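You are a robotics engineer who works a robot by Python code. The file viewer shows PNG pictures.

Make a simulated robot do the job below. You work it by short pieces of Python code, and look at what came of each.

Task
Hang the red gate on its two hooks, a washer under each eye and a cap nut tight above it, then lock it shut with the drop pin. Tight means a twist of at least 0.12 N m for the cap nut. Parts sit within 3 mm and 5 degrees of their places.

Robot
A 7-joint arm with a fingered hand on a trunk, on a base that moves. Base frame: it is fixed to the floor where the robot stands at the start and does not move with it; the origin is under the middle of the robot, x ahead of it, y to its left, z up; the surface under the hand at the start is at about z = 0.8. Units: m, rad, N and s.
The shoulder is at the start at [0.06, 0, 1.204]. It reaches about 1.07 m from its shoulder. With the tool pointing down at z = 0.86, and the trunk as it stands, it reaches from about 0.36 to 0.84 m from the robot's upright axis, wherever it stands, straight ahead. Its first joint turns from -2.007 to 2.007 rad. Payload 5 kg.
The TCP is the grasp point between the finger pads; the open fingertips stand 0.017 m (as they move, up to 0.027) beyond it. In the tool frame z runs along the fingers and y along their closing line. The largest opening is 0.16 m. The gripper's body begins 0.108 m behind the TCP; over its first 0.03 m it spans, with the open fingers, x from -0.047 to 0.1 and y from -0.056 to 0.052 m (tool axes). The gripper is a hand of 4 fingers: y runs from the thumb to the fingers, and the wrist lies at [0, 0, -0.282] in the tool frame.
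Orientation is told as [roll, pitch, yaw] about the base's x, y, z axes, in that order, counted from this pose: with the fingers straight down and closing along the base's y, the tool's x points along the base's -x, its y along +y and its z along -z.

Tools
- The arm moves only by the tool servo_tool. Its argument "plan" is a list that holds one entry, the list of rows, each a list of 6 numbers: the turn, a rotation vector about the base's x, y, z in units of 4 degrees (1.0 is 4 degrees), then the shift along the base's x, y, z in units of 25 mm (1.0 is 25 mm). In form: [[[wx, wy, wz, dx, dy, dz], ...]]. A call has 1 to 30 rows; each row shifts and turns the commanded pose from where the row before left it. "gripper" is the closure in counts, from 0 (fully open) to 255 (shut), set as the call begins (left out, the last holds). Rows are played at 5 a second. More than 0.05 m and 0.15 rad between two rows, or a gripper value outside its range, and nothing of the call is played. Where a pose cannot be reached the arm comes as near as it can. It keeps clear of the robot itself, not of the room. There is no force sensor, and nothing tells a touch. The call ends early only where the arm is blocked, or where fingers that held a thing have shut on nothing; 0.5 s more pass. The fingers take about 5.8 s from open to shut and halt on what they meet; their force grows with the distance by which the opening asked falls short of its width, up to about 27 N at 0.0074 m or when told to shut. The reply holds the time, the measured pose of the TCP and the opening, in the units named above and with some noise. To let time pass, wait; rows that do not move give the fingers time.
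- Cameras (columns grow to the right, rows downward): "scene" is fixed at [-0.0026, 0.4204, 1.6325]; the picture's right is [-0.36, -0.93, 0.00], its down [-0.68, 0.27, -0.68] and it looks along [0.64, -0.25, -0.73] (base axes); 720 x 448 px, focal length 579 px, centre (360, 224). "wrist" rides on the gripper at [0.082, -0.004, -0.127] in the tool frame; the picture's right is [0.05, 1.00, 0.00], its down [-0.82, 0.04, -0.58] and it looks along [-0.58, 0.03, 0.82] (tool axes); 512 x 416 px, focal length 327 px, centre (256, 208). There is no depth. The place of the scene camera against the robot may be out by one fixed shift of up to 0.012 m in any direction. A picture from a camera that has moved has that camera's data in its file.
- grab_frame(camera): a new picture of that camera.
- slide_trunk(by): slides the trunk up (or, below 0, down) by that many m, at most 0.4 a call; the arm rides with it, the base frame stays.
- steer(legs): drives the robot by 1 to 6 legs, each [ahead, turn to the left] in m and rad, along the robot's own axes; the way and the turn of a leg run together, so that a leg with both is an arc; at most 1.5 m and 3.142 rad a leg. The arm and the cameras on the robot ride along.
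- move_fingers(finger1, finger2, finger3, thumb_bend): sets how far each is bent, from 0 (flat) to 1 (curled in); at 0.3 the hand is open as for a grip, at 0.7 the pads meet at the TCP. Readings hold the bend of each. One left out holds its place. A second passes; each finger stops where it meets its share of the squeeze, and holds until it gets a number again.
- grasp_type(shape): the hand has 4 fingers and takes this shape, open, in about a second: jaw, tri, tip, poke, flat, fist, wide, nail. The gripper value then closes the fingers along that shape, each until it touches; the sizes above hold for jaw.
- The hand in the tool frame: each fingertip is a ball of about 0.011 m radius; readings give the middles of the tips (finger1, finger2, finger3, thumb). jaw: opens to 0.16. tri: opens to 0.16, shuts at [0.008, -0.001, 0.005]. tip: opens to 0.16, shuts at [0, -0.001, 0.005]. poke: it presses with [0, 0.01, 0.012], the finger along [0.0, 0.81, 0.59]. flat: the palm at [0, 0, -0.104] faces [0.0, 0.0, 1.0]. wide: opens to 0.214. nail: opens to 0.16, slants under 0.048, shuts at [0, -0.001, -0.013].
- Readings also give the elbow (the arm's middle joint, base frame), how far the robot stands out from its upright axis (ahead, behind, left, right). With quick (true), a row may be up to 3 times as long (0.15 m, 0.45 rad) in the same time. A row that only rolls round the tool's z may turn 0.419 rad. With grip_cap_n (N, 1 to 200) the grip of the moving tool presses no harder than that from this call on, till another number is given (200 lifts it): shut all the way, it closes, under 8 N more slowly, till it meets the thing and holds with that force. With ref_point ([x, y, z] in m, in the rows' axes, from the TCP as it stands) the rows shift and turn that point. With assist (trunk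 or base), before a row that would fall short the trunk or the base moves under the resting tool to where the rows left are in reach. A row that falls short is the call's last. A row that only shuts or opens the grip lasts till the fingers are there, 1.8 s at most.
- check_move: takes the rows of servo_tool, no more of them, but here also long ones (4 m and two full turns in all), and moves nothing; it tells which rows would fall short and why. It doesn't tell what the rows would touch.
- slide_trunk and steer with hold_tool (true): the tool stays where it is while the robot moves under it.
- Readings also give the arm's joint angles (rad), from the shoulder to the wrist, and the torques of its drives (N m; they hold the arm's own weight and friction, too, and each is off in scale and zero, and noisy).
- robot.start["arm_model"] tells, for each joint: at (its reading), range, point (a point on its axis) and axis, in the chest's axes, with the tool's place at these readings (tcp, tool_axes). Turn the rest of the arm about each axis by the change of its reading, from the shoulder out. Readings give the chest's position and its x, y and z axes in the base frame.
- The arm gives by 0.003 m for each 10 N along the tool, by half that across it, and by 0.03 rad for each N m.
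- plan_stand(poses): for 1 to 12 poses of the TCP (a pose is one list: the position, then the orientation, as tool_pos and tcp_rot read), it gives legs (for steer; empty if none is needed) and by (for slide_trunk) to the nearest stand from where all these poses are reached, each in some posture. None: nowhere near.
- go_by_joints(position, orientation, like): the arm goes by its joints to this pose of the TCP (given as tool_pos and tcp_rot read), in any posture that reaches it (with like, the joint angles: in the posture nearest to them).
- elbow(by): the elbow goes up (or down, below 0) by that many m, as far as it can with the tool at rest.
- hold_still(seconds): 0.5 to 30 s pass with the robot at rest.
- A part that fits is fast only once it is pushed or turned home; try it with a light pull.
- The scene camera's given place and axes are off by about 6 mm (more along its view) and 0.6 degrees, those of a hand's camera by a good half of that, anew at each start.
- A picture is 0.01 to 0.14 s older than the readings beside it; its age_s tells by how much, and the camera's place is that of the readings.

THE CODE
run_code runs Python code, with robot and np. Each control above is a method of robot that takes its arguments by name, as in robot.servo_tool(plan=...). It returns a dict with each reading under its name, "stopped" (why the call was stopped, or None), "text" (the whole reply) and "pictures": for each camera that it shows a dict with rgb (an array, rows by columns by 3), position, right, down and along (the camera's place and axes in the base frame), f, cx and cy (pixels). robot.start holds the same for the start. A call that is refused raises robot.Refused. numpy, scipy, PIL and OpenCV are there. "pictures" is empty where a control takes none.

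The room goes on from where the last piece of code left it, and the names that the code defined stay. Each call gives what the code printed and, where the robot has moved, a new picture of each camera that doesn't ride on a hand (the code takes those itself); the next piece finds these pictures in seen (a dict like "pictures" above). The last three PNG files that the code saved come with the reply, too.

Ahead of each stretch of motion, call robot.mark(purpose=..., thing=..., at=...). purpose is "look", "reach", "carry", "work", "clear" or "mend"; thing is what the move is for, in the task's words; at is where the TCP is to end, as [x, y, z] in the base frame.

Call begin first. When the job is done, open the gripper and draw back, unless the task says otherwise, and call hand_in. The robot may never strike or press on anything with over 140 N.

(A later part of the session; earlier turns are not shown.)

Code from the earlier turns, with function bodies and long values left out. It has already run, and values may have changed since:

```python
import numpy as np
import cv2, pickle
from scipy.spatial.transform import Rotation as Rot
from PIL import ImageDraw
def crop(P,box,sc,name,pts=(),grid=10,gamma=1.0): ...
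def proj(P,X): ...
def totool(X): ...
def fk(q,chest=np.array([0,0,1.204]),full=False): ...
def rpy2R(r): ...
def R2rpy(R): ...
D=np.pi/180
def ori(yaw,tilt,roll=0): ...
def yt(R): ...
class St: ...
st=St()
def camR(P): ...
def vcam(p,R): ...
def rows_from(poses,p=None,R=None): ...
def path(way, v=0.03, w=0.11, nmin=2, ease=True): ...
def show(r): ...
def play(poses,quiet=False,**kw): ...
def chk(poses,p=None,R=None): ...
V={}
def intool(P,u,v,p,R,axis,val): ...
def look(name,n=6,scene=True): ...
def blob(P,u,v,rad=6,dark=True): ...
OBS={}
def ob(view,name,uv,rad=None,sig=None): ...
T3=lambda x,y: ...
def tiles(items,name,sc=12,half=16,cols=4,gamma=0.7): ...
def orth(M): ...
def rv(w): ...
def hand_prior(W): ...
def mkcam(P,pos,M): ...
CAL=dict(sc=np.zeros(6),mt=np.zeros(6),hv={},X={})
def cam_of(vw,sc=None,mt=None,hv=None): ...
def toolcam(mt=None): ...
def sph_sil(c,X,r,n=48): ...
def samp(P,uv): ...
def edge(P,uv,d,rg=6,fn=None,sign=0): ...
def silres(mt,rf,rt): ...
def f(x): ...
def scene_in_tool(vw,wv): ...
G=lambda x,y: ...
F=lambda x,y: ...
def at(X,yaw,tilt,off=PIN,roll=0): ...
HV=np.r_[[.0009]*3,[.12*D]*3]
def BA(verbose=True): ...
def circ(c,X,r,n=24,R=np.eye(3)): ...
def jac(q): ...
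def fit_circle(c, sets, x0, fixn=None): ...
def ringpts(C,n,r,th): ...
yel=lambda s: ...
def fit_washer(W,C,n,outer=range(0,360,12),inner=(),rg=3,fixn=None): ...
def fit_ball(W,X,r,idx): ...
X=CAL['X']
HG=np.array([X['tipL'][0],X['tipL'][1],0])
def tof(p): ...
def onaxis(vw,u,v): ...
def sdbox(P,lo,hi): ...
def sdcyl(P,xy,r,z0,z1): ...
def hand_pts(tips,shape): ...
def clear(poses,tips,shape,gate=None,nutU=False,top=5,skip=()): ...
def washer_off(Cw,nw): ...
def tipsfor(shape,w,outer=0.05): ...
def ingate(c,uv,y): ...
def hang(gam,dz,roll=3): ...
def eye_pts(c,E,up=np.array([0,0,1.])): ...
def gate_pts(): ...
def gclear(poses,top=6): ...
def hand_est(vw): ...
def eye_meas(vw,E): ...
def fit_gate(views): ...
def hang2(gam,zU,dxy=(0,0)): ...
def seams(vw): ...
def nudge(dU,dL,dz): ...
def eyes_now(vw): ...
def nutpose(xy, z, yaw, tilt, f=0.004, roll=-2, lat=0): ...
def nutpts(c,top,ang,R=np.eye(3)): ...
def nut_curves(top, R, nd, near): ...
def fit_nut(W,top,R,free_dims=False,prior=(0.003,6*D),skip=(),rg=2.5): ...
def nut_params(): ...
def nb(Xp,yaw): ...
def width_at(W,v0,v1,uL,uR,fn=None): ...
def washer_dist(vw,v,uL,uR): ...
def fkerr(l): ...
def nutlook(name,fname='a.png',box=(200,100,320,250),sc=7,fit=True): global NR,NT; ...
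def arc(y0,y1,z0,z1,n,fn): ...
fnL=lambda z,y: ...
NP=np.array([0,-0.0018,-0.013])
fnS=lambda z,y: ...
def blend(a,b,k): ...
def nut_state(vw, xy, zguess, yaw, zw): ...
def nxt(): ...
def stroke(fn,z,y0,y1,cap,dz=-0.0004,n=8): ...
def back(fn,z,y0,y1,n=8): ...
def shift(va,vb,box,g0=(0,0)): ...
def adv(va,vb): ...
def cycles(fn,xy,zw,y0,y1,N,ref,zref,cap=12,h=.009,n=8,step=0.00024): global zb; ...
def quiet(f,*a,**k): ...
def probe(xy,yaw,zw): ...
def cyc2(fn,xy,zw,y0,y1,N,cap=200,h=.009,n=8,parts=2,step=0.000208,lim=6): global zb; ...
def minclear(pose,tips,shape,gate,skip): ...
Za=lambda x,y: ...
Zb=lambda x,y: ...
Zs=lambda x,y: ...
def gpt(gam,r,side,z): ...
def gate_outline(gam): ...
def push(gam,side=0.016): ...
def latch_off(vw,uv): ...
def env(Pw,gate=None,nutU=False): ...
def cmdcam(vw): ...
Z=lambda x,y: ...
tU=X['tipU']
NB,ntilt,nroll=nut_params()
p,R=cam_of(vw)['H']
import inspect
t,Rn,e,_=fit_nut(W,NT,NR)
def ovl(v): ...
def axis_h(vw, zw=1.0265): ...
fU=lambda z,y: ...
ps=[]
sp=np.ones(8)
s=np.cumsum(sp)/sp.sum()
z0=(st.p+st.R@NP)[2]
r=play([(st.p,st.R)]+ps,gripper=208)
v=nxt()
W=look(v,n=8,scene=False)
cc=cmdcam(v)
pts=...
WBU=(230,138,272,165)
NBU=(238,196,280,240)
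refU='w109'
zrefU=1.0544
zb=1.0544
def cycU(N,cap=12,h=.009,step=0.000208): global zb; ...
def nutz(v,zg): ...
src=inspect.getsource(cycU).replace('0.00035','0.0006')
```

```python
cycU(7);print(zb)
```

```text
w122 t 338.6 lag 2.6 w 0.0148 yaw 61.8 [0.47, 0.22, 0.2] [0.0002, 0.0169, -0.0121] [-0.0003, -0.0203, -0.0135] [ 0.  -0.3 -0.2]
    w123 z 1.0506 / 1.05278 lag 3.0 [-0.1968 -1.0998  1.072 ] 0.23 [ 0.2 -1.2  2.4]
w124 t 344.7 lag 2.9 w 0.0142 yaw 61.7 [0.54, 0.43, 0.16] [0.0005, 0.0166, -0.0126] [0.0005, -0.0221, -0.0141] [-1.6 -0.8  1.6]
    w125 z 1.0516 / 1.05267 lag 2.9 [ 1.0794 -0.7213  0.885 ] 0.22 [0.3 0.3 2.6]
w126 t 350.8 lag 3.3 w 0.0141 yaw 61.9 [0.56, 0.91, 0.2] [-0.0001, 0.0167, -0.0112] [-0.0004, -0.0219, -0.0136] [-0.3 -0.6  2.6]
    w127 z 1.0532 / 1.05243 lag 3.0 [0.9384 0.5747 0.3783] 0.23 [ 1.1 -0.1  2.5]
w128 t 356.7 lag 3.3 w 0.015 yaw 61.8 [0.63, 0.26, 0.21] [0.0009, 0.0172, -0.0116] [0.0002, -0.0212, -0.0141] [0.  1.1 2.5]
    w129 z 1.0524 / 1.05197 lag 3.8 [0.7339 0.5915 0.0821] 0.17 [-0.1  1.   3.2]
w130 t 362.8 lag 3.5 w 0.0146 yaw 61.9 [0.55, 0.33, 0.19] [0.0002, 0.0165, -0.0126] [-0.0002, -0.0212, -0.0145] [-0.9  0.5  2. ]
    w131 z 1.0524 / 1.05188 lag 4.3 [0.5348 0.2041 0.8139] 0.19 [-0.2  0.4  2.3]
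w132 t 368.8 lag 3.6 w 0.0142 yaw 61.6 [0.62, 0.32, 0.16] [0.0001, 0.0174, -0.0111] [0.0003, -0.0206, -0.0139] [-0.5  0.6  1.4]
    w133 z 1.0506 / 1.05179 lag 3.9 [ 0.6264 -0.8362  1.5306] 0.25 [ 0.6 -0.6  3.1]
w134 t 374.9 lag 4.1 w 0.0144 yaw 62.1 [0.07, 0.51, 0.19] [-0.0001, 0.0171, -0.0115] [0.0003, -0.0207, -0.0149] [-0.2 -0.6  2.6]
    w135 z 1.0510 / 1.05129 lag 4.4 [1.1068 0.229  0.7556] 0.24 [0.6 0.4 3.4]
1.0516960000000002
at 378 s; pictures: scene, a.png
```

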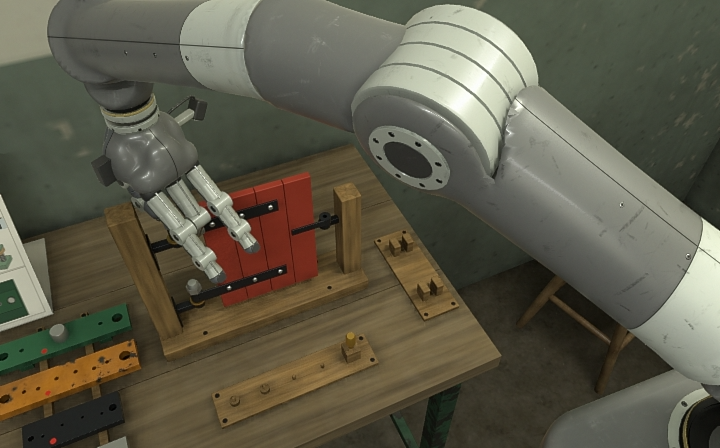

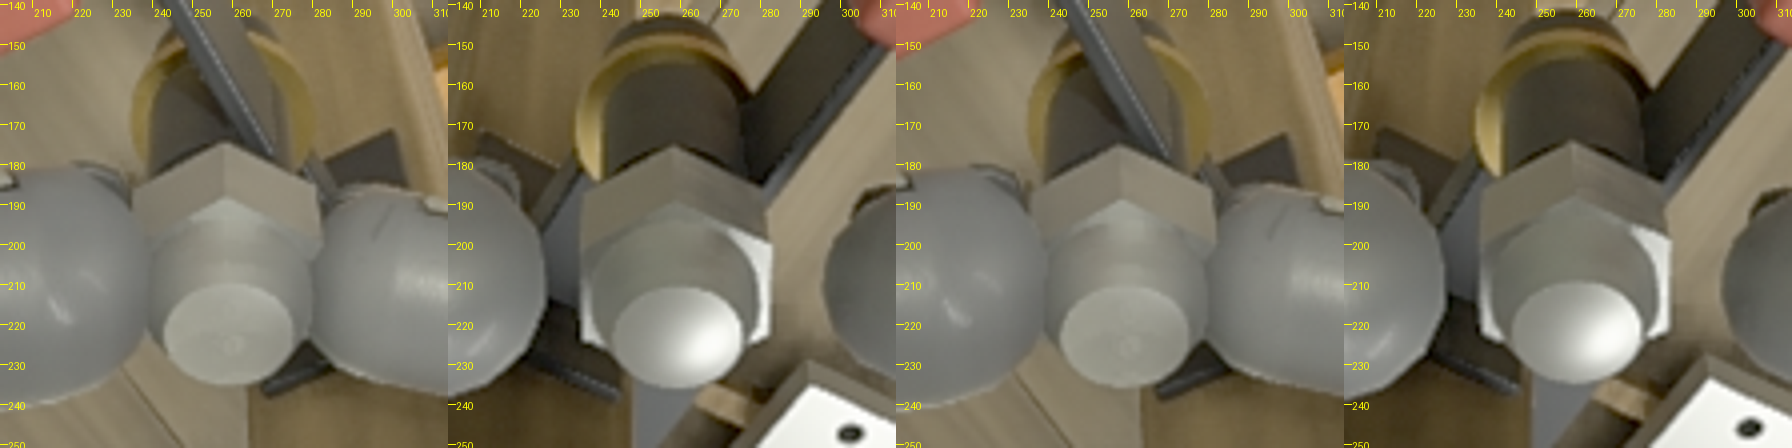

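```python
src2=src.replace("def cycU(N,","def cycU(N,fix=0,").replace("        v2=quiet(back","        if i==0: st.p=st.p+[0,0,fix]\n        v2=quiet(back").replace('abs(a)>7','abs(a)>9').replace('abs(a)<7','abs(a)<9').replace('>3.5','>4.5');exec(src2)
cycU(5,fix=0.002);print(zb)
```

```text
w136 t 381.0 lag 2.9 w 0.0145 yaw 61.8 [0.47, 0.52, 0.2] [0.0001, 0.0166, -0.0122] [-0.0003, -0.0204, -0.014] [-0.2  0.2  4.1]
    w137 z 1.0526 / 1.05187 lag 4.2 [0.841  0.1876 0.5082] 0.21 [1.3 0.4 1.6]
w138 t 387.1 lag 4.0 w 0.0147 yaw 61.8 [0.38, 0.16, 0.16] [-0.0009, 0.0167, -0.0115] [-0.0002, -0.0215, -0.0135] [0.  0.2 1.1]
    w139 z 1.0490 / 1.05144 lag 4.2 [ 1.6233 -0.8636  0.5249] 0.24 [ 1.2  0.4 -0.1]
w140 t 393.2 lag 3.9 w 0.0148 yaw 61.7 [0.59, 0.44, 0.15] [0.0002, 0.0177, -0.0122] [0.0001, -0.0206, -0.0144] [-0.1 -0.5  1.1]
    w141 z 1.0523 / 1.05132 lag 4.3 [-0.5482  0.2347  0.696 ] 0.21 [-1.4  1.4  0.9]
w142 t 399.3 lag 4.3 w 0.014 yaw 61.9 [0.5, 0.24, 0.18] [-0.0002, 0.0156, -0.0118] [0.0005, -0.0219, -0.0139] [-0.1  1.   1.3]
    w143 z 1.0516 / 1.05106 lag 3.2 [1.3206 0.3915 0.3264] 0.22 [1.4 1.  1.4]
w144 t 405.4 lag 4.3 w 0.0145 yaw 61.9 [0.3, 0.42, 0.12] [-0.0008, 0.0166, -0.0115] [-0.0003, -0.0219, -0.0141] [0.3 0.2 0.8]
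    w145 z 1.0504 / 1.05071 lag 3.6 [ 0.1679 -0.2193  0.7539] 0.21 [ 1.  -1.3  3.1]
1.0506560000000003
at 409 s; pictures: scene, a.png
```

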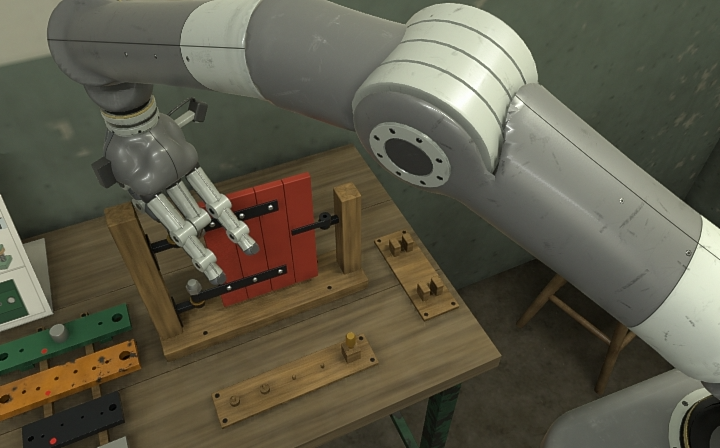

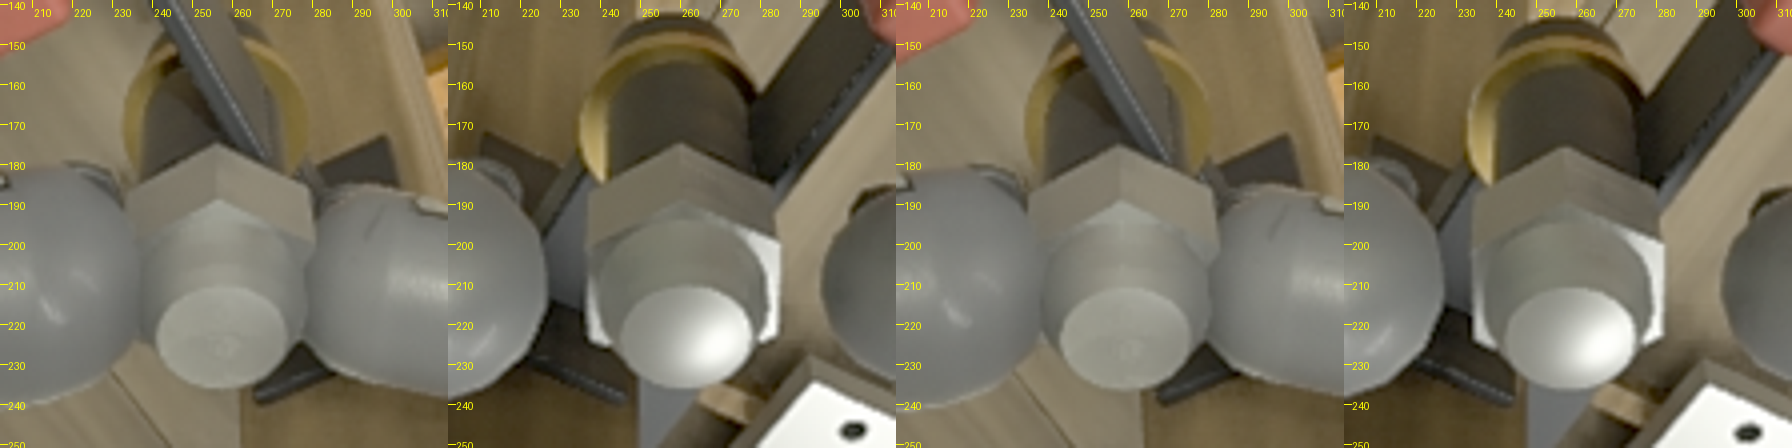

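```python
cyc2(fU,HG,1.0265,122,62,6,cap=200,h=.009,parts=2,lim=7.5);print(zb)
```

```text
w146 t 410.9 z 1.0507 lag 2.9 w 0.0132 ytr [91.9  0.1  1. ] [-1.01, -33.76, -3.96, -12.97, 0.34, 0.45, 0.15] [0.0001, 0.0162, -0.0116] [-0.0007, -0.0209, -0.0145] [0.21, 0.72, 0.27, 0.56] None
w147 t 412.1 z 1.0498 lag 2.7 w 0.0132 ytr [61.5 -0.   0.7] [-1.51, -34.09, -5.31, -11.7, 0.31, 0.36, 0.28] [0.0001, 0.0162, -0.0116] [-0.0007, -0.0209, -0.0145] [0.25, 0.73, 0.27, 0.56] None
w148 t 415.1 z 1.0502 lag 3.4 w 0.0307 ytr [122.2  -0.2   0.7] [-1.32, -32.78, -3.33, -11.41, 0.09, 0.02, 0.22] [0.0002, 0.0256, -0.0117] [0.0001, -0.028, -0.0145] [0.03, 0.68, 0.03, 0.52] None
w149 t 417.3 z 1.0502 lag 1.8 w 0.014 ytr [91.6 -0.1  0.9] [-2.54, -32.81, -3.15, -12.49, 0.64, -0.09, 0.13] [0.0001, 0.0162, -0.0133] [0.0001, -0.021, -0.0155] [0.27, 0.73, 0.25, 0.56] None
w150 t 418.5 z 1.0482 lag 2.7 w 0.0139 ytr [61.9 -0.3  1.1] [-1.55, -33.12, -4.42, -12.76, 0.61, 0.25, 0.09] [0.0001, 0.0162, -0.0133] [0.0001, -0.021, -0.0155] [0.27, 0.73, 0.26, 0.56] None
w151 t 421.6 z 1.0500 lag 2.5 w 0.0302 ytr [121.9   0.1   1.1] [-1.58, -32.58, -3.55, -11.08, 0.13, 0.01, 0.21] [0.0, 0.0248, -0.0118] [-0.0002, -0.0279, -0.0138] [0.01, 0.68, 0.03, 0.53] None
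w152 t 424.5 z 1.0512 lag 2.0 w 0.0138 ytr [91.7 -0.2  1. ] [-0.61, -36.54, -5.36, -13.7, -0.05, -0.21, 0.18] [0.0008, 0.0156, -0.0124] [-0.0003, -0.0218, -0.0141] [0.2, 0.72, 0.26, 0.56] None
w153 t 425.7 z 1.0498 lag 2.3 w 0.0126 ytr [61.7 -0.   1.1] [-1.18, -36.28, -6.3, -12.75, -0.21, -0.63, 0.19] [0.0008, 0.0156, -0.0124] [-0.0003, -0.0205, -0.0141] [0.27, 0.72, 0.26, 0.56] None
w154 t 428.8 z 1.0475 lag 1.8 w 0.0291 ytr [122.2  -0.1   1. ] [-0.62, -31.97, -3.35, -11.78, 0.25, -0.1, 0.2] [0.0001, 0.0253, -0.0121] [0.0006, -0.027, -0.0145] [0.02, 0.68, 0.03, 0.53] None
w155 t 431.1 z 1.0483 lag 1.3 w 0.0129 ytr [92.1 -0.   1. ] [-0.63, -31.72, -3.8, -12.26, 0.16, 0.14, 0.16] [-0.0001, 0.0157, -0.0122] [0.0003, -0.0213, -0.0148] [0.27, 0.73, 0.26, 0.56] None
w156 t 432.3 z 1.0474 lag 1.5 w 0.0129 ytr [61.9  0.1  1. ] [-0.2, -33.37, -6.13, -12.26, -0.01, 0.48, 0.2] [-0.0001, 0.0157, -0.0122] [0.0003, -0.0213, -0.0148] [0.27, 0.73, 0.26, 0.56] None
w157 t 436.2 z 1.0482 lag 1.0 w 0.0292 ytr [121.8  -0.    0.9] [-1.81, -32.14, -3.67, -11.16, 0.11, 0.03, 0.18] [0.0002, 0.025, -0.0115] [-0.0001, -0.0268, -0.0136] [0.02, 0.68, 0.02, 0.53] None
w158 t 438.5 z 1.0490 lag 3.2 w 0.0133 ytr [92.  -0.2  0.9] [-0.42, -34.4, -5.27, -12.5, -0.08, 0.58, 0.22] [-0.0004, 0.0162, -0.0114] [-0.0001, -0.0203, -0.015] [0.26, 0.72, 0.26, 0.57] None
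w159 t 440.2 z 1.0473 lag 5.3 w 0.0134 ytr [62.3 -0.3  1. ] [-0.64, -34.77, -5.68, -11.91, 0.17, -0.37, 0.4] [-0.0004, 0.0162, -0.0114] [0.0002, -0.0202, -0.0134] [0.27, 0.72, 0.27, 0.56] None
w160 t 443.8 z 1.0490 lag 9.7 w 0.0306 ytr [121.8  -0.1   0.9] [-1.63, -31.95, -3.38, -11.69, 0.1, -0.01, 0.1] [-0.0002, 0.0267, -0.0117] [0.0002, -0.0268, -0.0137] [0.02, 0.68, 0.02, 0.53] None
1.0496160000000003
at 444 s; pictures: scene, a.png
```

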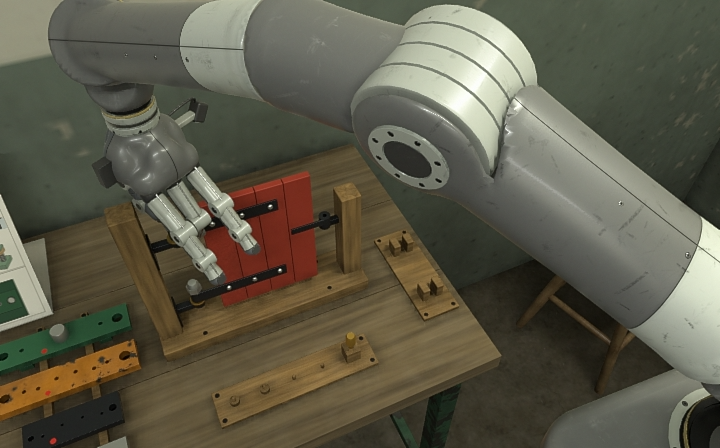

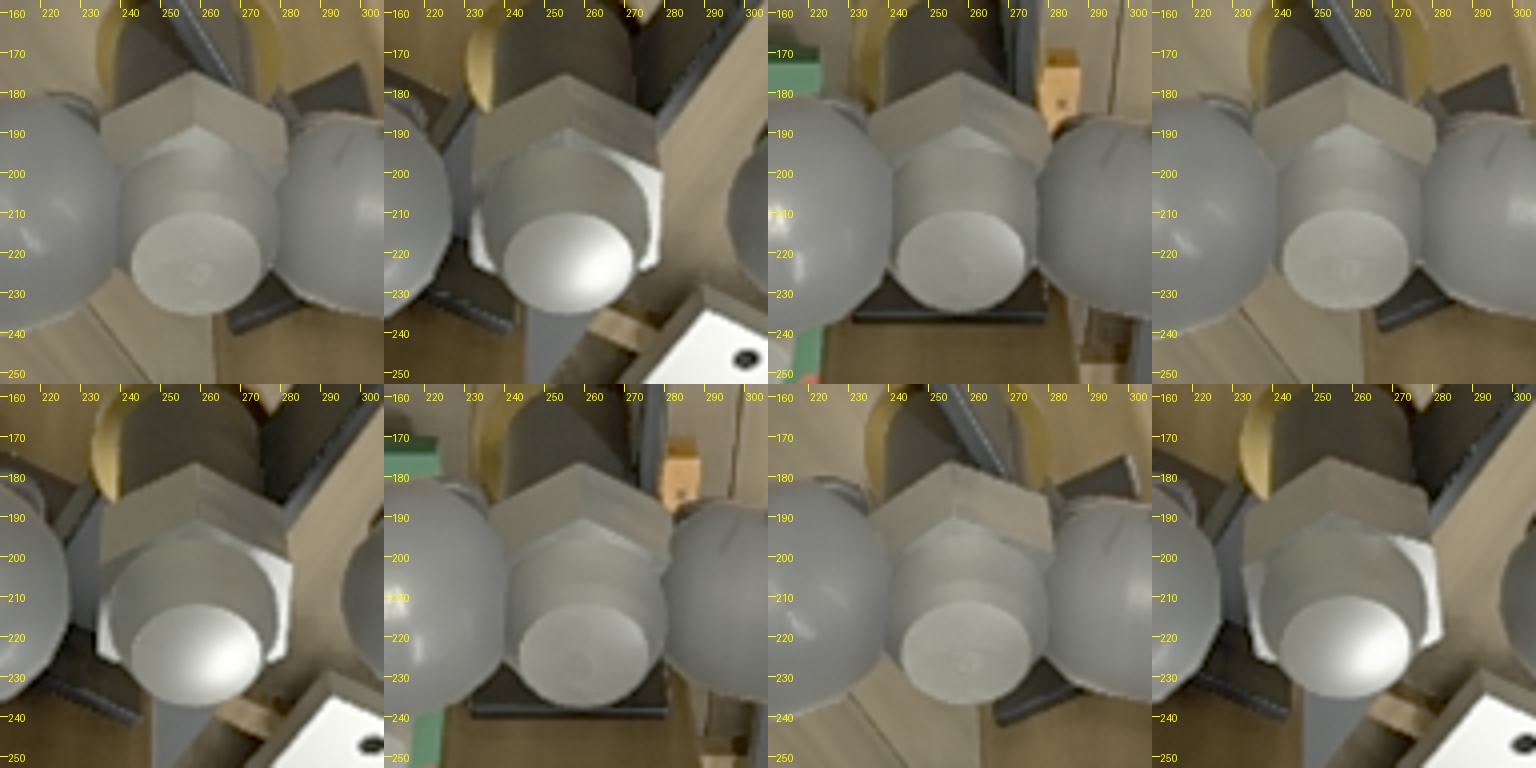

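```python
z=zb+.009
r=play([(st.p,st.R)]+[fU(z,y) for y in (119,115,112)],quiet=True,gripper=255,grip_cap_n=200)
probe(HG,112,1.0265)
print([l[2]['joint torques'][6] for l in st.log[-30:]])
g=robot.grab_frame(camera='wrist');print(g.keys())
tiles([(v,(258,200),48,[]) for v in ['w158','w159','w160','w161']],'a.png',sc=4,half=48,cols=4,gamma=0.55)
```

```text
w161 t 445.9 z 1.0471 lag 0.8 w 0.0145 ytr [112.2  -0.2   1. ] [-1.41, -31.54, -3.51, -11.36, 0.45, -0.37, 0.62] [0.0002, 0.0173, -0.0118] [0.0002, -0.0209, -0.0154] [0.23, 0.72, 0.21, 0.56] None
[0.16, 0.25, 0.19, 0.24, 0.2, 0.21, 0.16, 0.24, 0.15, 0.21, 0.18, 0.22, 0.12, 0.21, 0.15, 0.28, 0.22, 0.13, 0.09, 0.21, 0.18, 0.19, 0.2, 0.16, 0.2, 0.18, 0.22, 0.4, 0.1, 0.62]
dict_keys(['stopped', 'text', 'taken', 'pictures'])
at 446 s; pictures: scene, a.png
```

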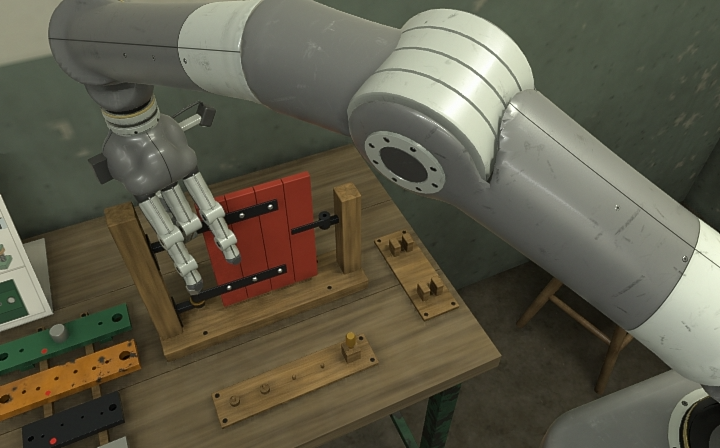

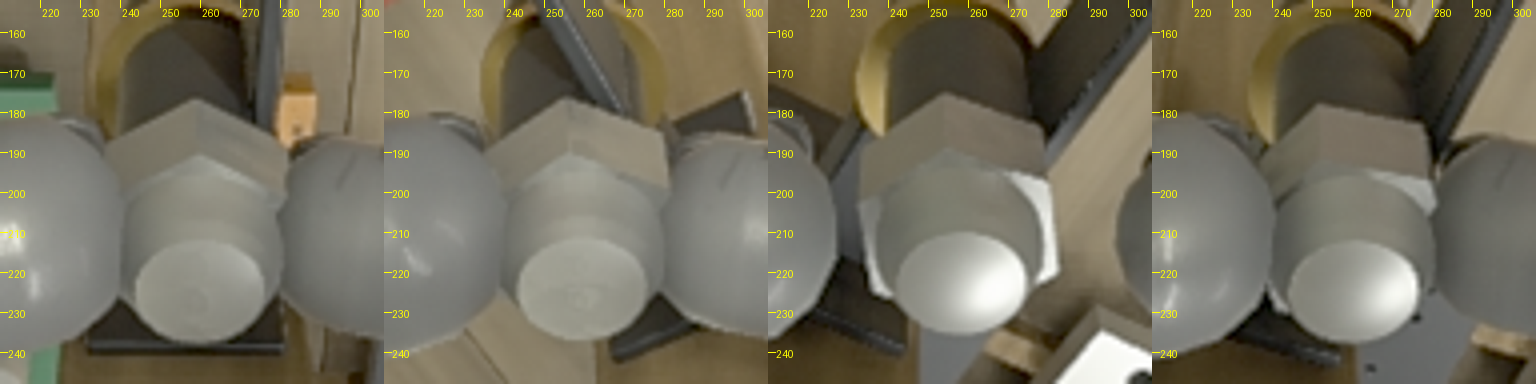

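```python
PINX=X['pin'].copy();PY=93.76
bp=lambda x,yaw=PY,roll=3.5,tilt=0:at(x,yaw,tilt,off=NP,roll=roll)
c0=st.p+st.R@NP;print(c0,fkerr(st.log[-1]))
way=[bp(c0+[0,0,0.025],110,1),bp([0.585,0.458,1.108],106,1.5),bp([0.53,0.42,1.105],102,2),bp([0.462,0.285,0.99],96,3),bp(PINX+[0,0,0.055]),bp(PINX+[0,0,0.03])]
ps=path(way,v=0.026);print(len(ps));print(chk(ps))
print(clear(ps,tipsfor('nail',.029,outer=.02),'nail',gate=1.1,nutU=True,top=7))
print(np.array([p+R@NP for p,R in ps]))
# later poses: grip, insertion
KP=X['keep']
later=[bp(PINX+[0,0,-0.008]),bp(PINX+[0,0,0.05]),bp([0.55,0.25,1.04]),bp([KP[0]-0.004,KP[1],1.04]),bp([KP[0],KP[1],0.990])]
print(chk(ps[::3]+later))
for q in later: print(clear([q],tipsfor('nail',.012,outer=.2),'nail',gate=0,nutU=True,top=4),'|',clear([q],tipsfor('nail',.029,outer=.02),'nail',gate=0,nutU=True,top=4))
```

```text
[0.5999 0.4638 1.0586] [ 1.1 -0.9  2.4]
18
every row is in reach
fingertips at the last pose, as now bent (base frame): [[0.354, 0.22, 0.889], [0.435, 0.255, 0.899], [0.349, 0.279, 0.89], [0.473, 0.257, 0.9]]
nutU:1.5(f4.2@0) pinU:10.4(f4.2@0) eyeU:12.0(f4.2@0) strap:14.2(f2.2@0) post:16.6(f4.kn@0) droppin:20.8(f4.2@17) gate:20.9(f2.2@0)
[[0.5999 0.4638 1.0691]
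 [0.5991 0.4635 1.0887]
 [0.5844 0.4577 1.108 ]
 [0.5639 0.4464 1.1074]
 [0.541  0.4304 1.1061]
 [0.5252 0.4141 1.1039]
 [0.5127 0.3966 1.0972]
 [0.5014 0.3775 1.0859]
 [0.4912 0.3576 1.0708]
 [0.4822 0.3378 1.053 ]
 [0.4745 0.319  1.0336]
 [0.468  0.302  1.0136]
 [0.4629 0.2876 0.9939]
 [0.4587 0.2748 0.9738]
 [0.4551 0.2627 0.9506]
 [0.4533 0.2561 0.9262]
 [0.4532 0.2559 0.9065]
 [0.4532 0.2559 0.8963]]
every row is in reach
fingertips at the last pose, as now bent (base frame): [[0.516, 0.204, 0.983], [0.597, 0.239, 0.993], [0.511, 0.264, 0.984], [0.635, 0.242, 0.994]]
droppin:-3.5(f4.2@0) block:12.3(f4.2@0) table:37.9(f3.2@0) tray:38.2(f4.2@0) | droppin:4.9(f4.2@0) block:14.8(f4.2@0) tray:37.7(f4.2@0) table:43.7(f4.2@0)
droppin:37.0(f4.2@0) keeper:66.3(f4.kn@0) postR:66.8(f4.kn@0) gate:67.3(f4.kn@0) | droppin:38.8(f4.2@0) keeper:61.6(f4.kn@0) gate:62.6(f4.kn@0) postR:62.7(f4.kn@0)
gate:-8.9(f4.1@0) postR:36.4(f4.kn@0) keeper:73.9(f4.2@0) strap:140.6(body@0) | gate:-8.9(f4.1@0) postR:35.3(f4.kn@0) keeper:70.2(f4.2@0) strap:140.6(body@0)
gate:6.4(f4.2@0) postR:25.7(f4.2@0) keeper:65.8(f4.2@0) strap:142.5(f3.kn@0) | gate:10.7(f4.2@0) postR:25.5(f4.2@0) keeper:66.2(f4.2@0) strap:147.1(f3.kn@0)
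gate:8.4(f4.2@0) postR:10.1(f4.2@0) keeper:16.8(f4.2@0) droppin:113.0(f3.2@0) | gate:9.8(body@0) postR:11.5(f4.2@0) keeper:19.5(f4.2@0) strap:121.2(box@0)
at 446 s; pictures: scene
```

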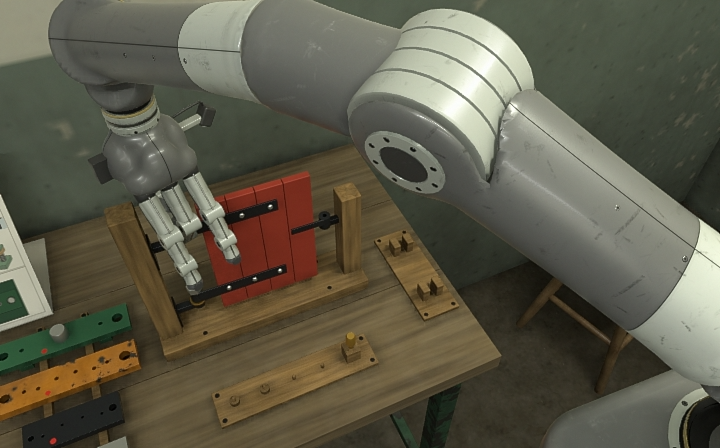

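```python
st.p=st.p+[0.0005,0,0.0015];c0=st.p+st.R@NP
way=[bp(c0+[0,0,0.036],111,1),bp([0.587,0.459,1.112],106,1.5),bp([0.53,0.42,1.105],102,2),bp([0.462,0.285,0.99],96,3),bp(PINX+[0,0,0.055]),bp(PINX+[0,0,0.026])]
ps=path(way,v=0.026)
print(clear(ps,tipsfor('nail',.029,outer=.02),'nail',gate=1.1,nutU=True,top=5))
robot.mark(purpose='clear',thing='cap nut',at=list(map(float,st.p)))
play([(st.p,st.R)],gripper=208)
v=nxt();look(v,n=6,scene=False)
robot.mark(purpose='reach',thing='drop pin',at=list(map(float,bp(PINX+[0,0,-0.008])[0])))
r=play(ps)
v=nxt();W=look(v,n=8);print(fkerr(st.log[-1]),r['fingertips'])
cc=cmdcam(v);pts=list(circ(cc,PINX,0.007,24))+list(circ(cc,PINX-[0,0,.026],0.007,24))
crop(W,(196,90,316,250),7,'a.png',pts=pts,gamma=0.6)
tiles([(v,(258,200),48,[]) for v in ['w160','w161','w162']],'b.png',sc=5,half=48,cols=3,gamma=0.55)
crop(V[v+'s'],(140,160,400,380),5,'c.png',gamma=0.7)
```

```text
nutU:2.3(f4.2@0) pinU:12.0(f4.2@0) eyeU:14.3(f4.2@0) strap:15.9(f2.2@0) post:16.6(f4.kn@0)
t 447.4 stopped None pos [0.5992, 0.4623, 1.0491] err mm [ 0.7 -0.8  2. ] ytr [111.73  -0.11   1.09] w 0.0299
w162 cam in tool [ 0.0816 -0.0038 -0.128 ] drot deg [-0.023   0.0523 -0.1033]
t 451.5 stopped None pos [0.4505, 0.2549, 0.8819] err mm [-0.1 -0.8  2.5] ytr [93.79 -0.    3.09] w 0.0298
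w163 cam in tool [ 0.0824 -0.0034 -0.1287] drot deg [-0.154   0.1056 -0.0411]
[-0.4 -0.4  2.3] [[0.0301, 0.1226, -0.0126], [0.0005, 0.0245, -0.0122], [-0.03, 0.1238, -0.0149], [-0.0001, -0.0275, -0.0144]]
at 452 s; pictures: scene, a.png, b.png, c.png
```

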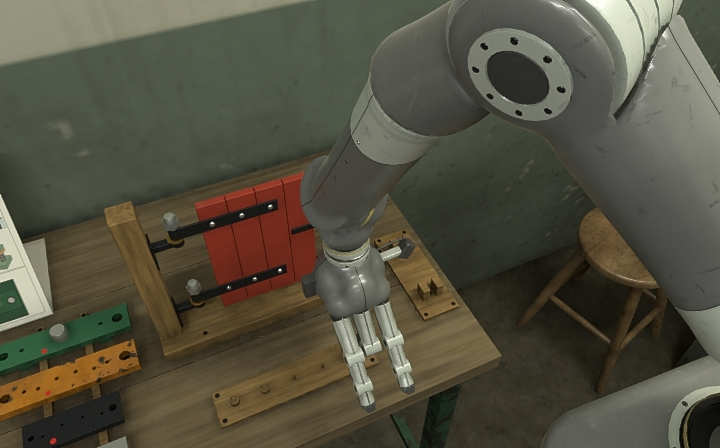

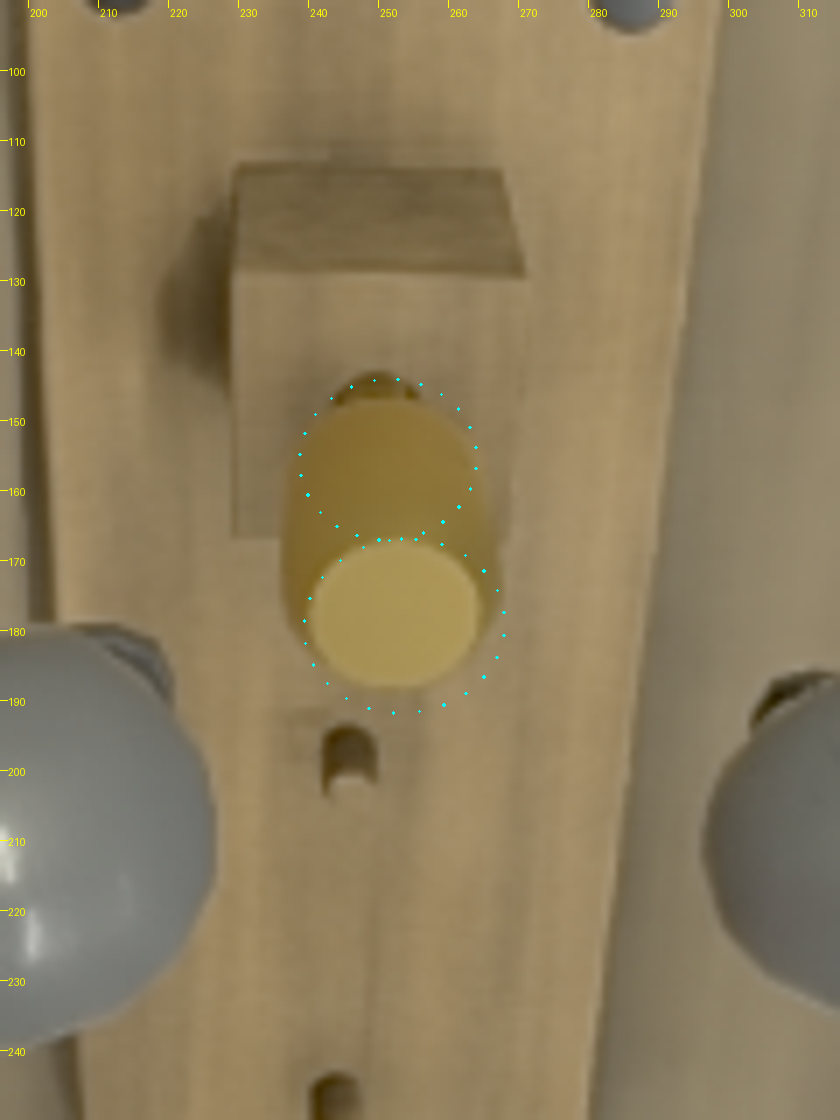

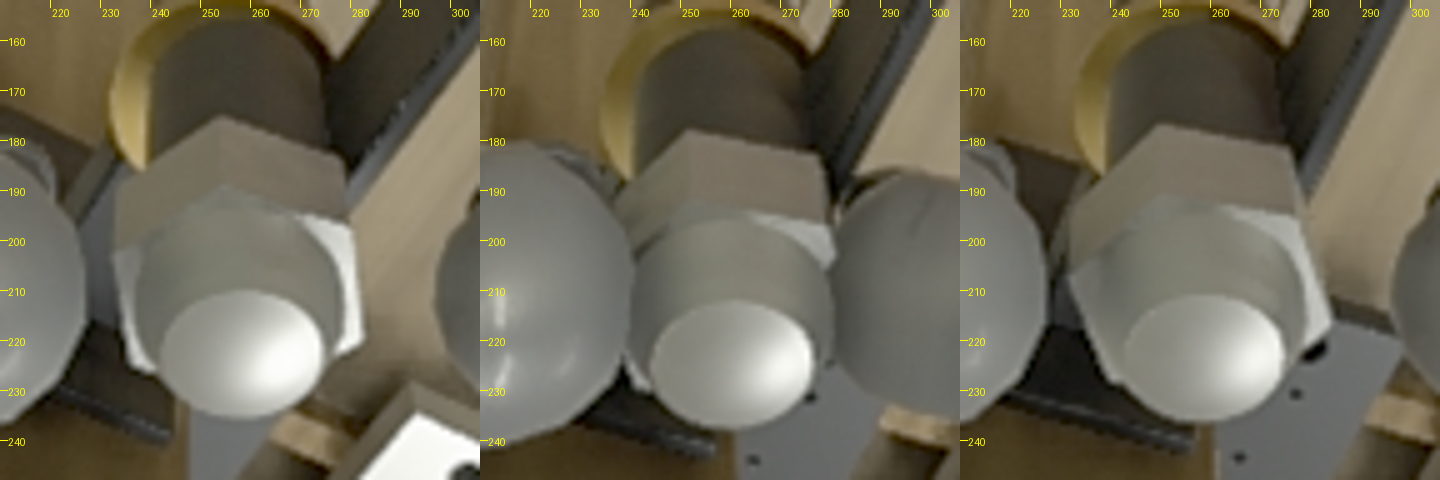

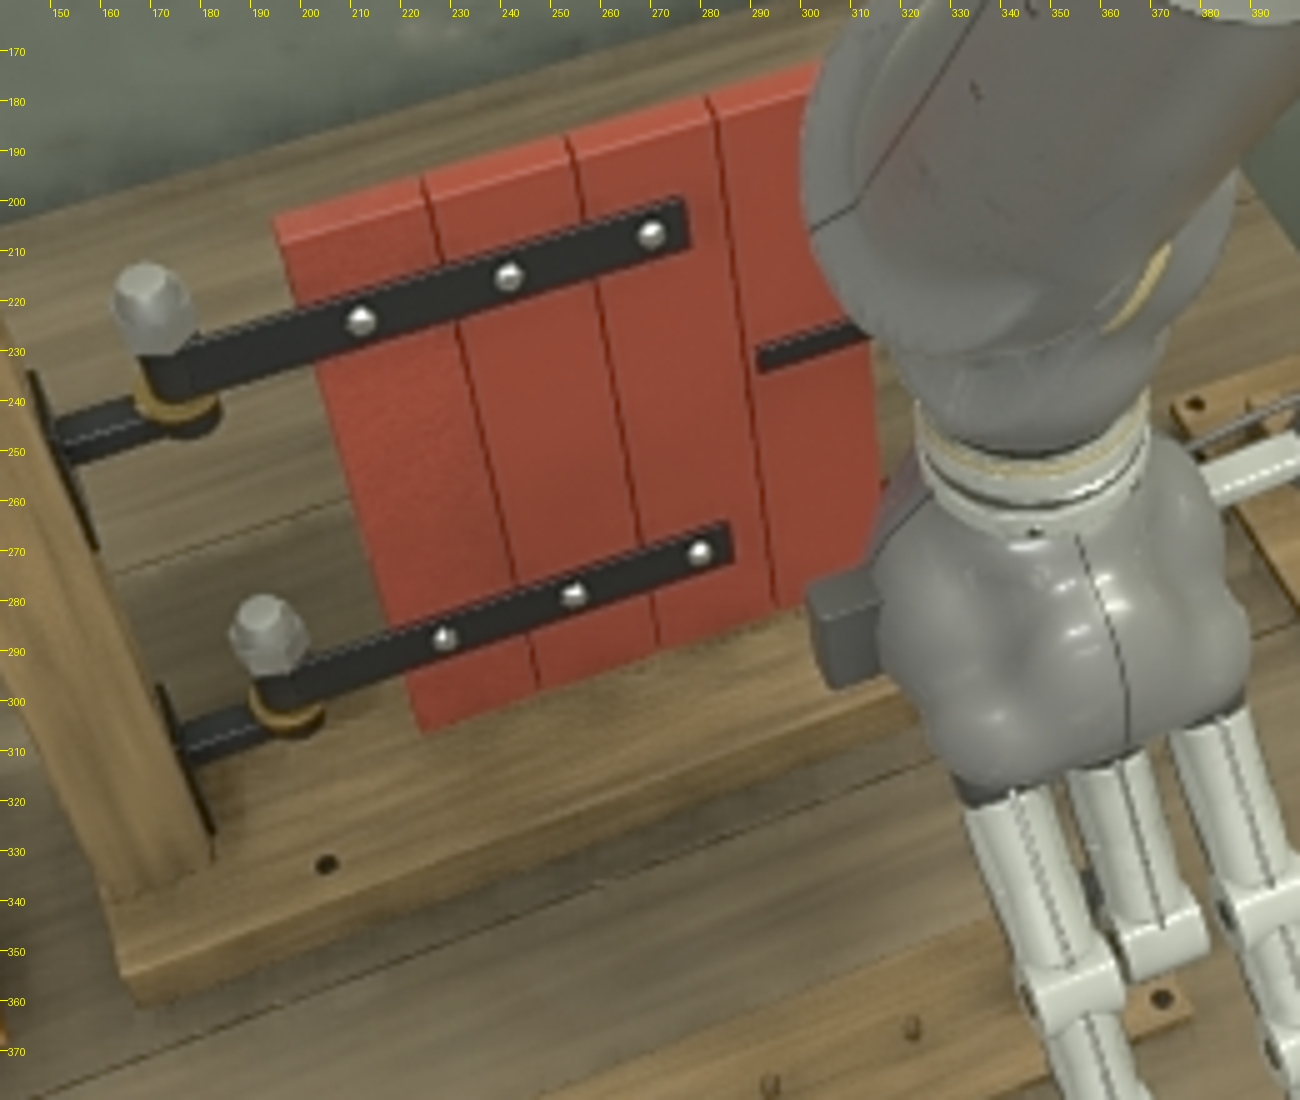

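```python
W=V['w163'];c=cam_of('w163')
pts=[proj(c,x) for k,x in X.items()]
im=crop(W,(0,0,512,416),2,None,pts=pts,grid=50,gamma=0.7);d=ImageDraw.Draw(im)
for k,x in X.items():
    u=proj(c,x)
    if 0<u[0]<512 and 0<u[1]<416: d.text((u[0]*2+4,u[1]*2),k,fill=(0,255,255))
im.save('a.png')
crop(W,(222,135,282,195),16,'b.png',gamma=1.2,grid=5)
print([k for k in CAL['X']]); print(HV)
```

```text
['bs_fl', 'bs_fr', 'bs_nl', 'bs_nr', 'eyeL', 'eyeU', 'g_fl', 'g_fr', 'g_nl', 'g_nr', 'gs_fl', 'keep', 'p_fl', 'p_fr', 'p_nl', 'p_nr', 'pin', 'stop_fr', 'stop_nl', 'tab_fr', 'tipL', 'tipU', 'tr_fl', 'tr_fr', 'tr_nl', 'wa1', 'wa2', 'nutL', 'base_nl', 'or_c', 'gs_nl', 'tr_nr', 'nutR']
[0.0009 0.0009 0.0009 0.0021 0.0021 0.0021]
at 452 s; pictures: a.png, b.png
```

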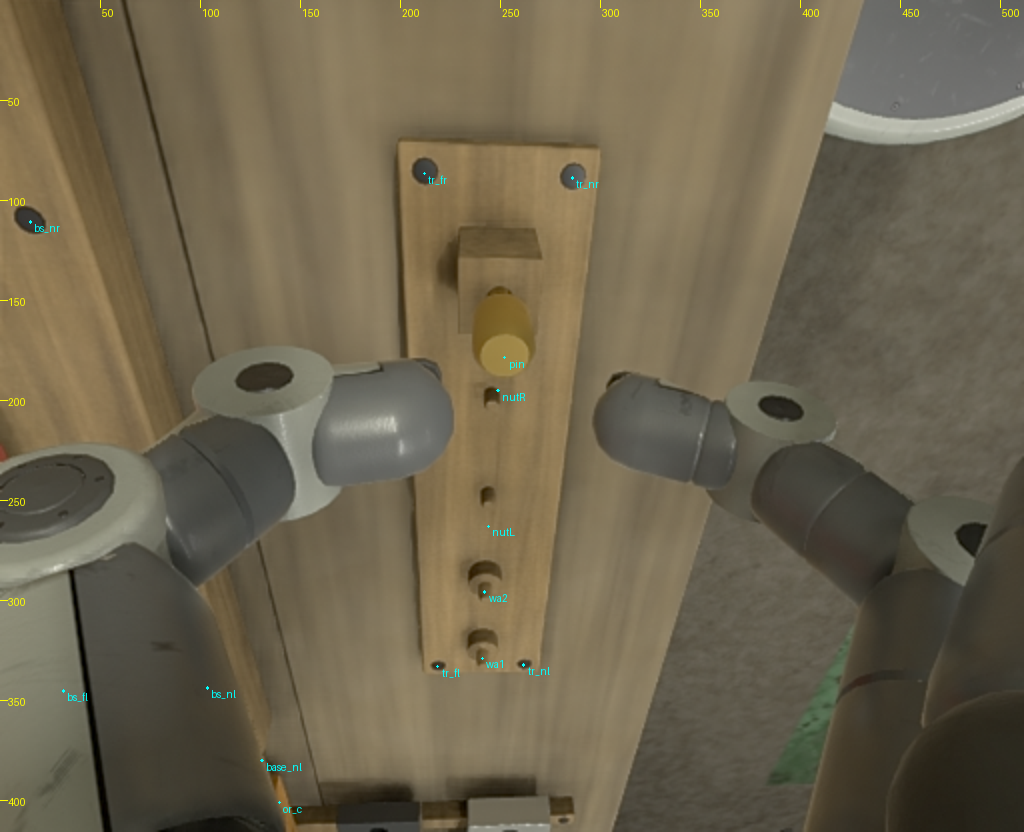

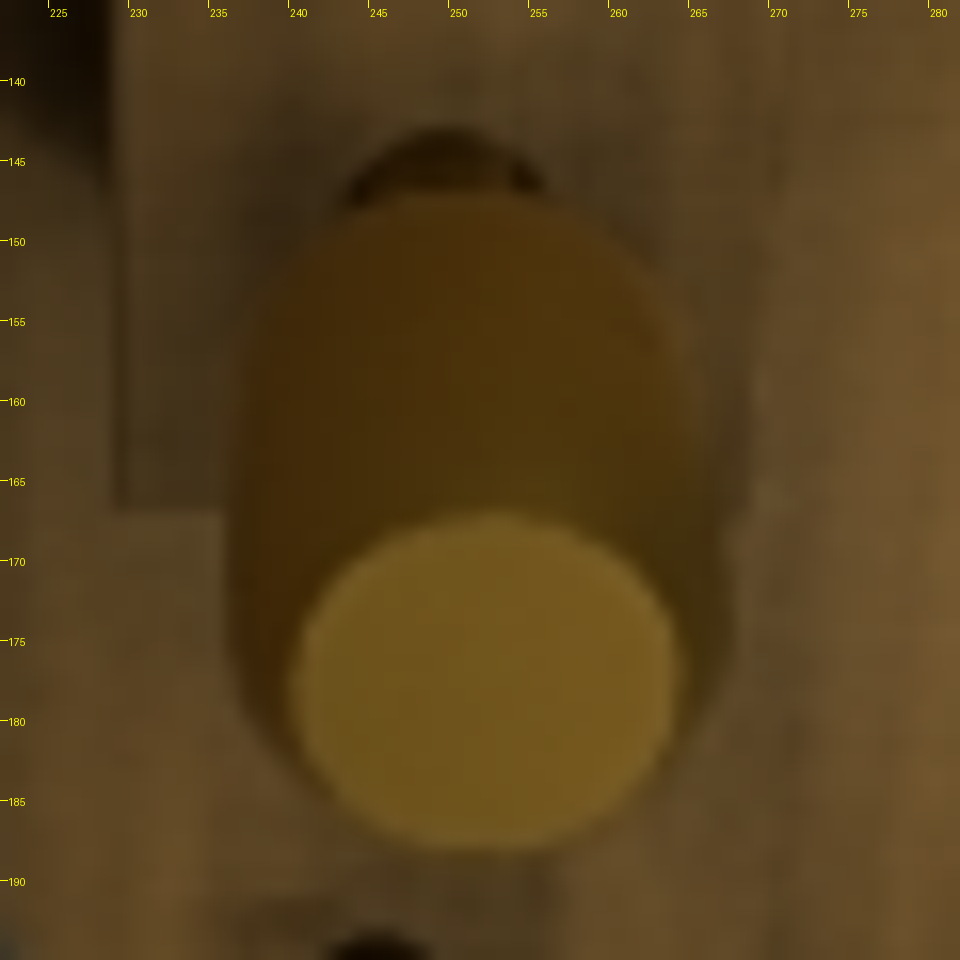

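```python
v='w163';W=V[v];c=cam_of(v)
for k,rad in(('tr_fr',7),('tr_nr',7),('bs_nr',8),('tr_fl',3.5),('tr_nl',3.5)): ob(v,k,proj(c,X[k]),rad=rad);print(k,OBS[(v,k)],proj(c,X[k]))
def disc(W,c,C,r,n=np.array([0,0,1.]),rg=2.5):
    E=np.array(circ(c,C,r,24));m=E.mean(0);N=(E-m)/np.linalg.norm(E-m,axis=1)[:,None]
    return np.array([edge(W,a,b,rg)[0] for a,b in zip(E,N)])
e=disc(W,c,PINX,0.006);import cv2
el=cv2.fitEllipse(e.astype(np.float32));print(el)
ob(v,'pin',el[0],sig=0.15)
BA(['pin','tr_fr','tr_nr','bs_nr','tr_fl','tr_nl'])
c=cam_of(v);p,R=c['H'];PINX=CAL['X']['pin'].copy();print('pin in tool',R.T@(PINX-p),'rot err',Rot.from_matrix(R@st.R.T).as_rotvec()/D)
pts=list(circ(c,PINX,0.006,24))+list(circ(c,PINX-[0,0,.003],0.008,24))+list(circ(c,PINX-[0,0,.020],0.008,24))+list(circ(c,np.r_[PINX[:2],0.8333],0.004,16))
crop(W,(222,135,282,195),16,'b.png',gamma=0.8,grid=5,pts=pts)
u=proj(cam_of('w106s'),PINX);crop(V['w106s'],(int(u[0])-20,int(u[1])-12,int(u[0])+20,int(u[1])+36),20,'c.png',gamma=0.8,grid=5)
```

```text
tr_fr (array([212.1841,  85.7002]), 0.15) [212.2035  86.8432]
tr_nr (array([285.5023,  88.236 ]), 0.15) [286.1673  89.0601]
bs_nr (array([ 15.3347, 110.295 ]), 0.15) [ 15.1453 111.0133]
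Traceback (most recent call last):
  File "code107", line 2, in <module>
    for k,rad in(('tr_fr',7),('tr_nr',7),('bs_nr',8),('tr_fl',3.5),('tr_nl',3.5)): ob(v,k,proj(c,X[k]),rad=rad);print(k,OBS[(v,k)],proj(c,X[k]))
                                                                                   ~~^^^^^^^^^^^^^^^^^^^^^^^^^^
  File "code9", line 17, in ob
    if rad: uv=blob(V[view],*uv,rad)
               ~~~~^^^^^^^^^^^^^^^^^
  File "code9", line 8, in blob
    a=g[y0:y0+2*rad,x0:x0+2*rad];yy,xx=np.mgrid[:a.shape[0],:a.shape[1]]
      ~^^^^^^^^^^^^^^^^^^^^^^^^^
TypeError: slice indices must be integers or None or have an __index__ method
at 452 s; pictures: none, as the robot has not moved
```

```python
v='w163';W=V[v];c=cam_of(v)
for k,rad in(('tr_fl',4),('tr_nl',4)): ob(v,k,proj(c,X[k]),rad=rad,sig=0.35);print(k,OBS[(v,k)],proj(c,X[k]))
def disc(W,c,C,r,rg=2.5,R=np.eye(3)):
    E=np.array(circ(c,C,r,24,R));m=E.mean(0);N=(E-m)/np.linalg.norm(E-m,axis=1)[:,None]
    return np.array([edge(W,a,b,rg)[0] for a,b in zip(E,N)])
e=disc(W,c,PINX,0.006);import cv2
el=cv2.fitEllipse(e.astype(np.float32));print(el)
ob(v,'pin',el[0],sig=0.15)
BA(['pin','tr_fr','tr_nr','bs_nr','tr_fl','tr_nl'])
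c=cam_of(v);p,R=c['H'];PINX=CAL['X']['pin'].copy();print('pin in tool',R.T@(PINX-p),'rot err',Rot.from_matrix(R@st.R.T).as_rotvec()/D)
pts=list(circ(c,PINX,0.006,24))+list(circ(c,PINX-[0,0,.003],0.008,24))+list(circ(c,PINX-[0,0,.020],0.008,24))+list(circ(c,np.r_[PINX[:2],0.8333],0.004,16))
crop(W,(222,135,282,195),16,'b.png',gamma=0.8,grid=5,pts=pts)
u=proj(cam_of('w106s'),PINX);crop(V['w106s'],(int(u[0])-20,int(u[1])-12,int(u[0])+20,int(u[1])+36),20,'c.png',gamma=0.8,grid=5)
```

```text
tr_fl (array([219.2254, 332.9346]), 0.35) [218.8743 333.2717]
tr_nl (array([262.2966, 332.0707]), 0.35) [261.8338 332.5379]
((252.34800720214844, 177.68565368652344), (21.077287673950195, 24.12297821044922), 82.17577362060547)
cost 49.9 n 213 scene [ 2.92 -8.44  9.03  0.14  0.27  0.43] mount [-1.17 -2.28  2.14 -0.02  0.14  0.11]
w36 [-0.01 -0.55  0.31  0.16 -0.08 -0.05] hand-cmd mm [ 1.2 -1.   0.8]
w4 [-0.35 -0.14 -0.21 -0.03  0.03  0.  ] hand-cmd mm [-0.6 -1.5  3.3]
w41 [ 0.54 -0.25 -0.5  -0.   -0.   -0.  ] hand-cmd mm [-0.3 -0.7  0.1]
w7 [ 0.48 -0.43 -0.41 -0.14 -0.01 -0.03] hand-cmd mm [ 0.1 -0.2  0.9]
w97 [-0.37 -0.04  0.32  0.01  0.03  0.04] hand-cmd mm [0.  0.8 1.6]
w98 [-0.18  0.1  -0.    0.01  0.01  0.01] hand-cmd mm [ 0.3 -0.1  1.9]
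bs_nr [0.5823 0.2483 0.8243] [0.4 0.4 0.5] s0:0.1 w0:0.1 w1:0.1 w2:0.1 w97:0.1 w98:0.0 w163:0.0
pin [0.4532 0.256  0.8661] [0.4 0.4 0.6] s0:0.3 w0:0.4 w1:0.2 w100:0.1 w163:0.0
tr_fl [0.4611 0.4725 0.8074] [0.4 0.5 0.5] s0:0.1 w1:0.0 w2:0.1 w7:0.2 w163:0.1
tr_fr [0.4772 0.2293 0.8075] [0.4 0.4 0.5] s0:0.1 w0:0.1 w1:0.1 w26:0.2 w100:0.4 w163:0.1
tr_nl [0.4173 0.4697 0.8075] [0.4 0.5 0.5] s0:0.1 w1:0.0 w2:0.1 w3:0.0 w7:0.1 w163:0.2
tr_nr [0.4336 0.2263 0.8075] [0.4 0.4 0.5] s0:0.1 w26:0.2 w100:0.3 w163:0.1
pin in tool [-0.0009 -0.004   0.0166] rot err [-0.0566 -0.316  -0.0107]
at 452 s; pictures: b.png, c.png
```

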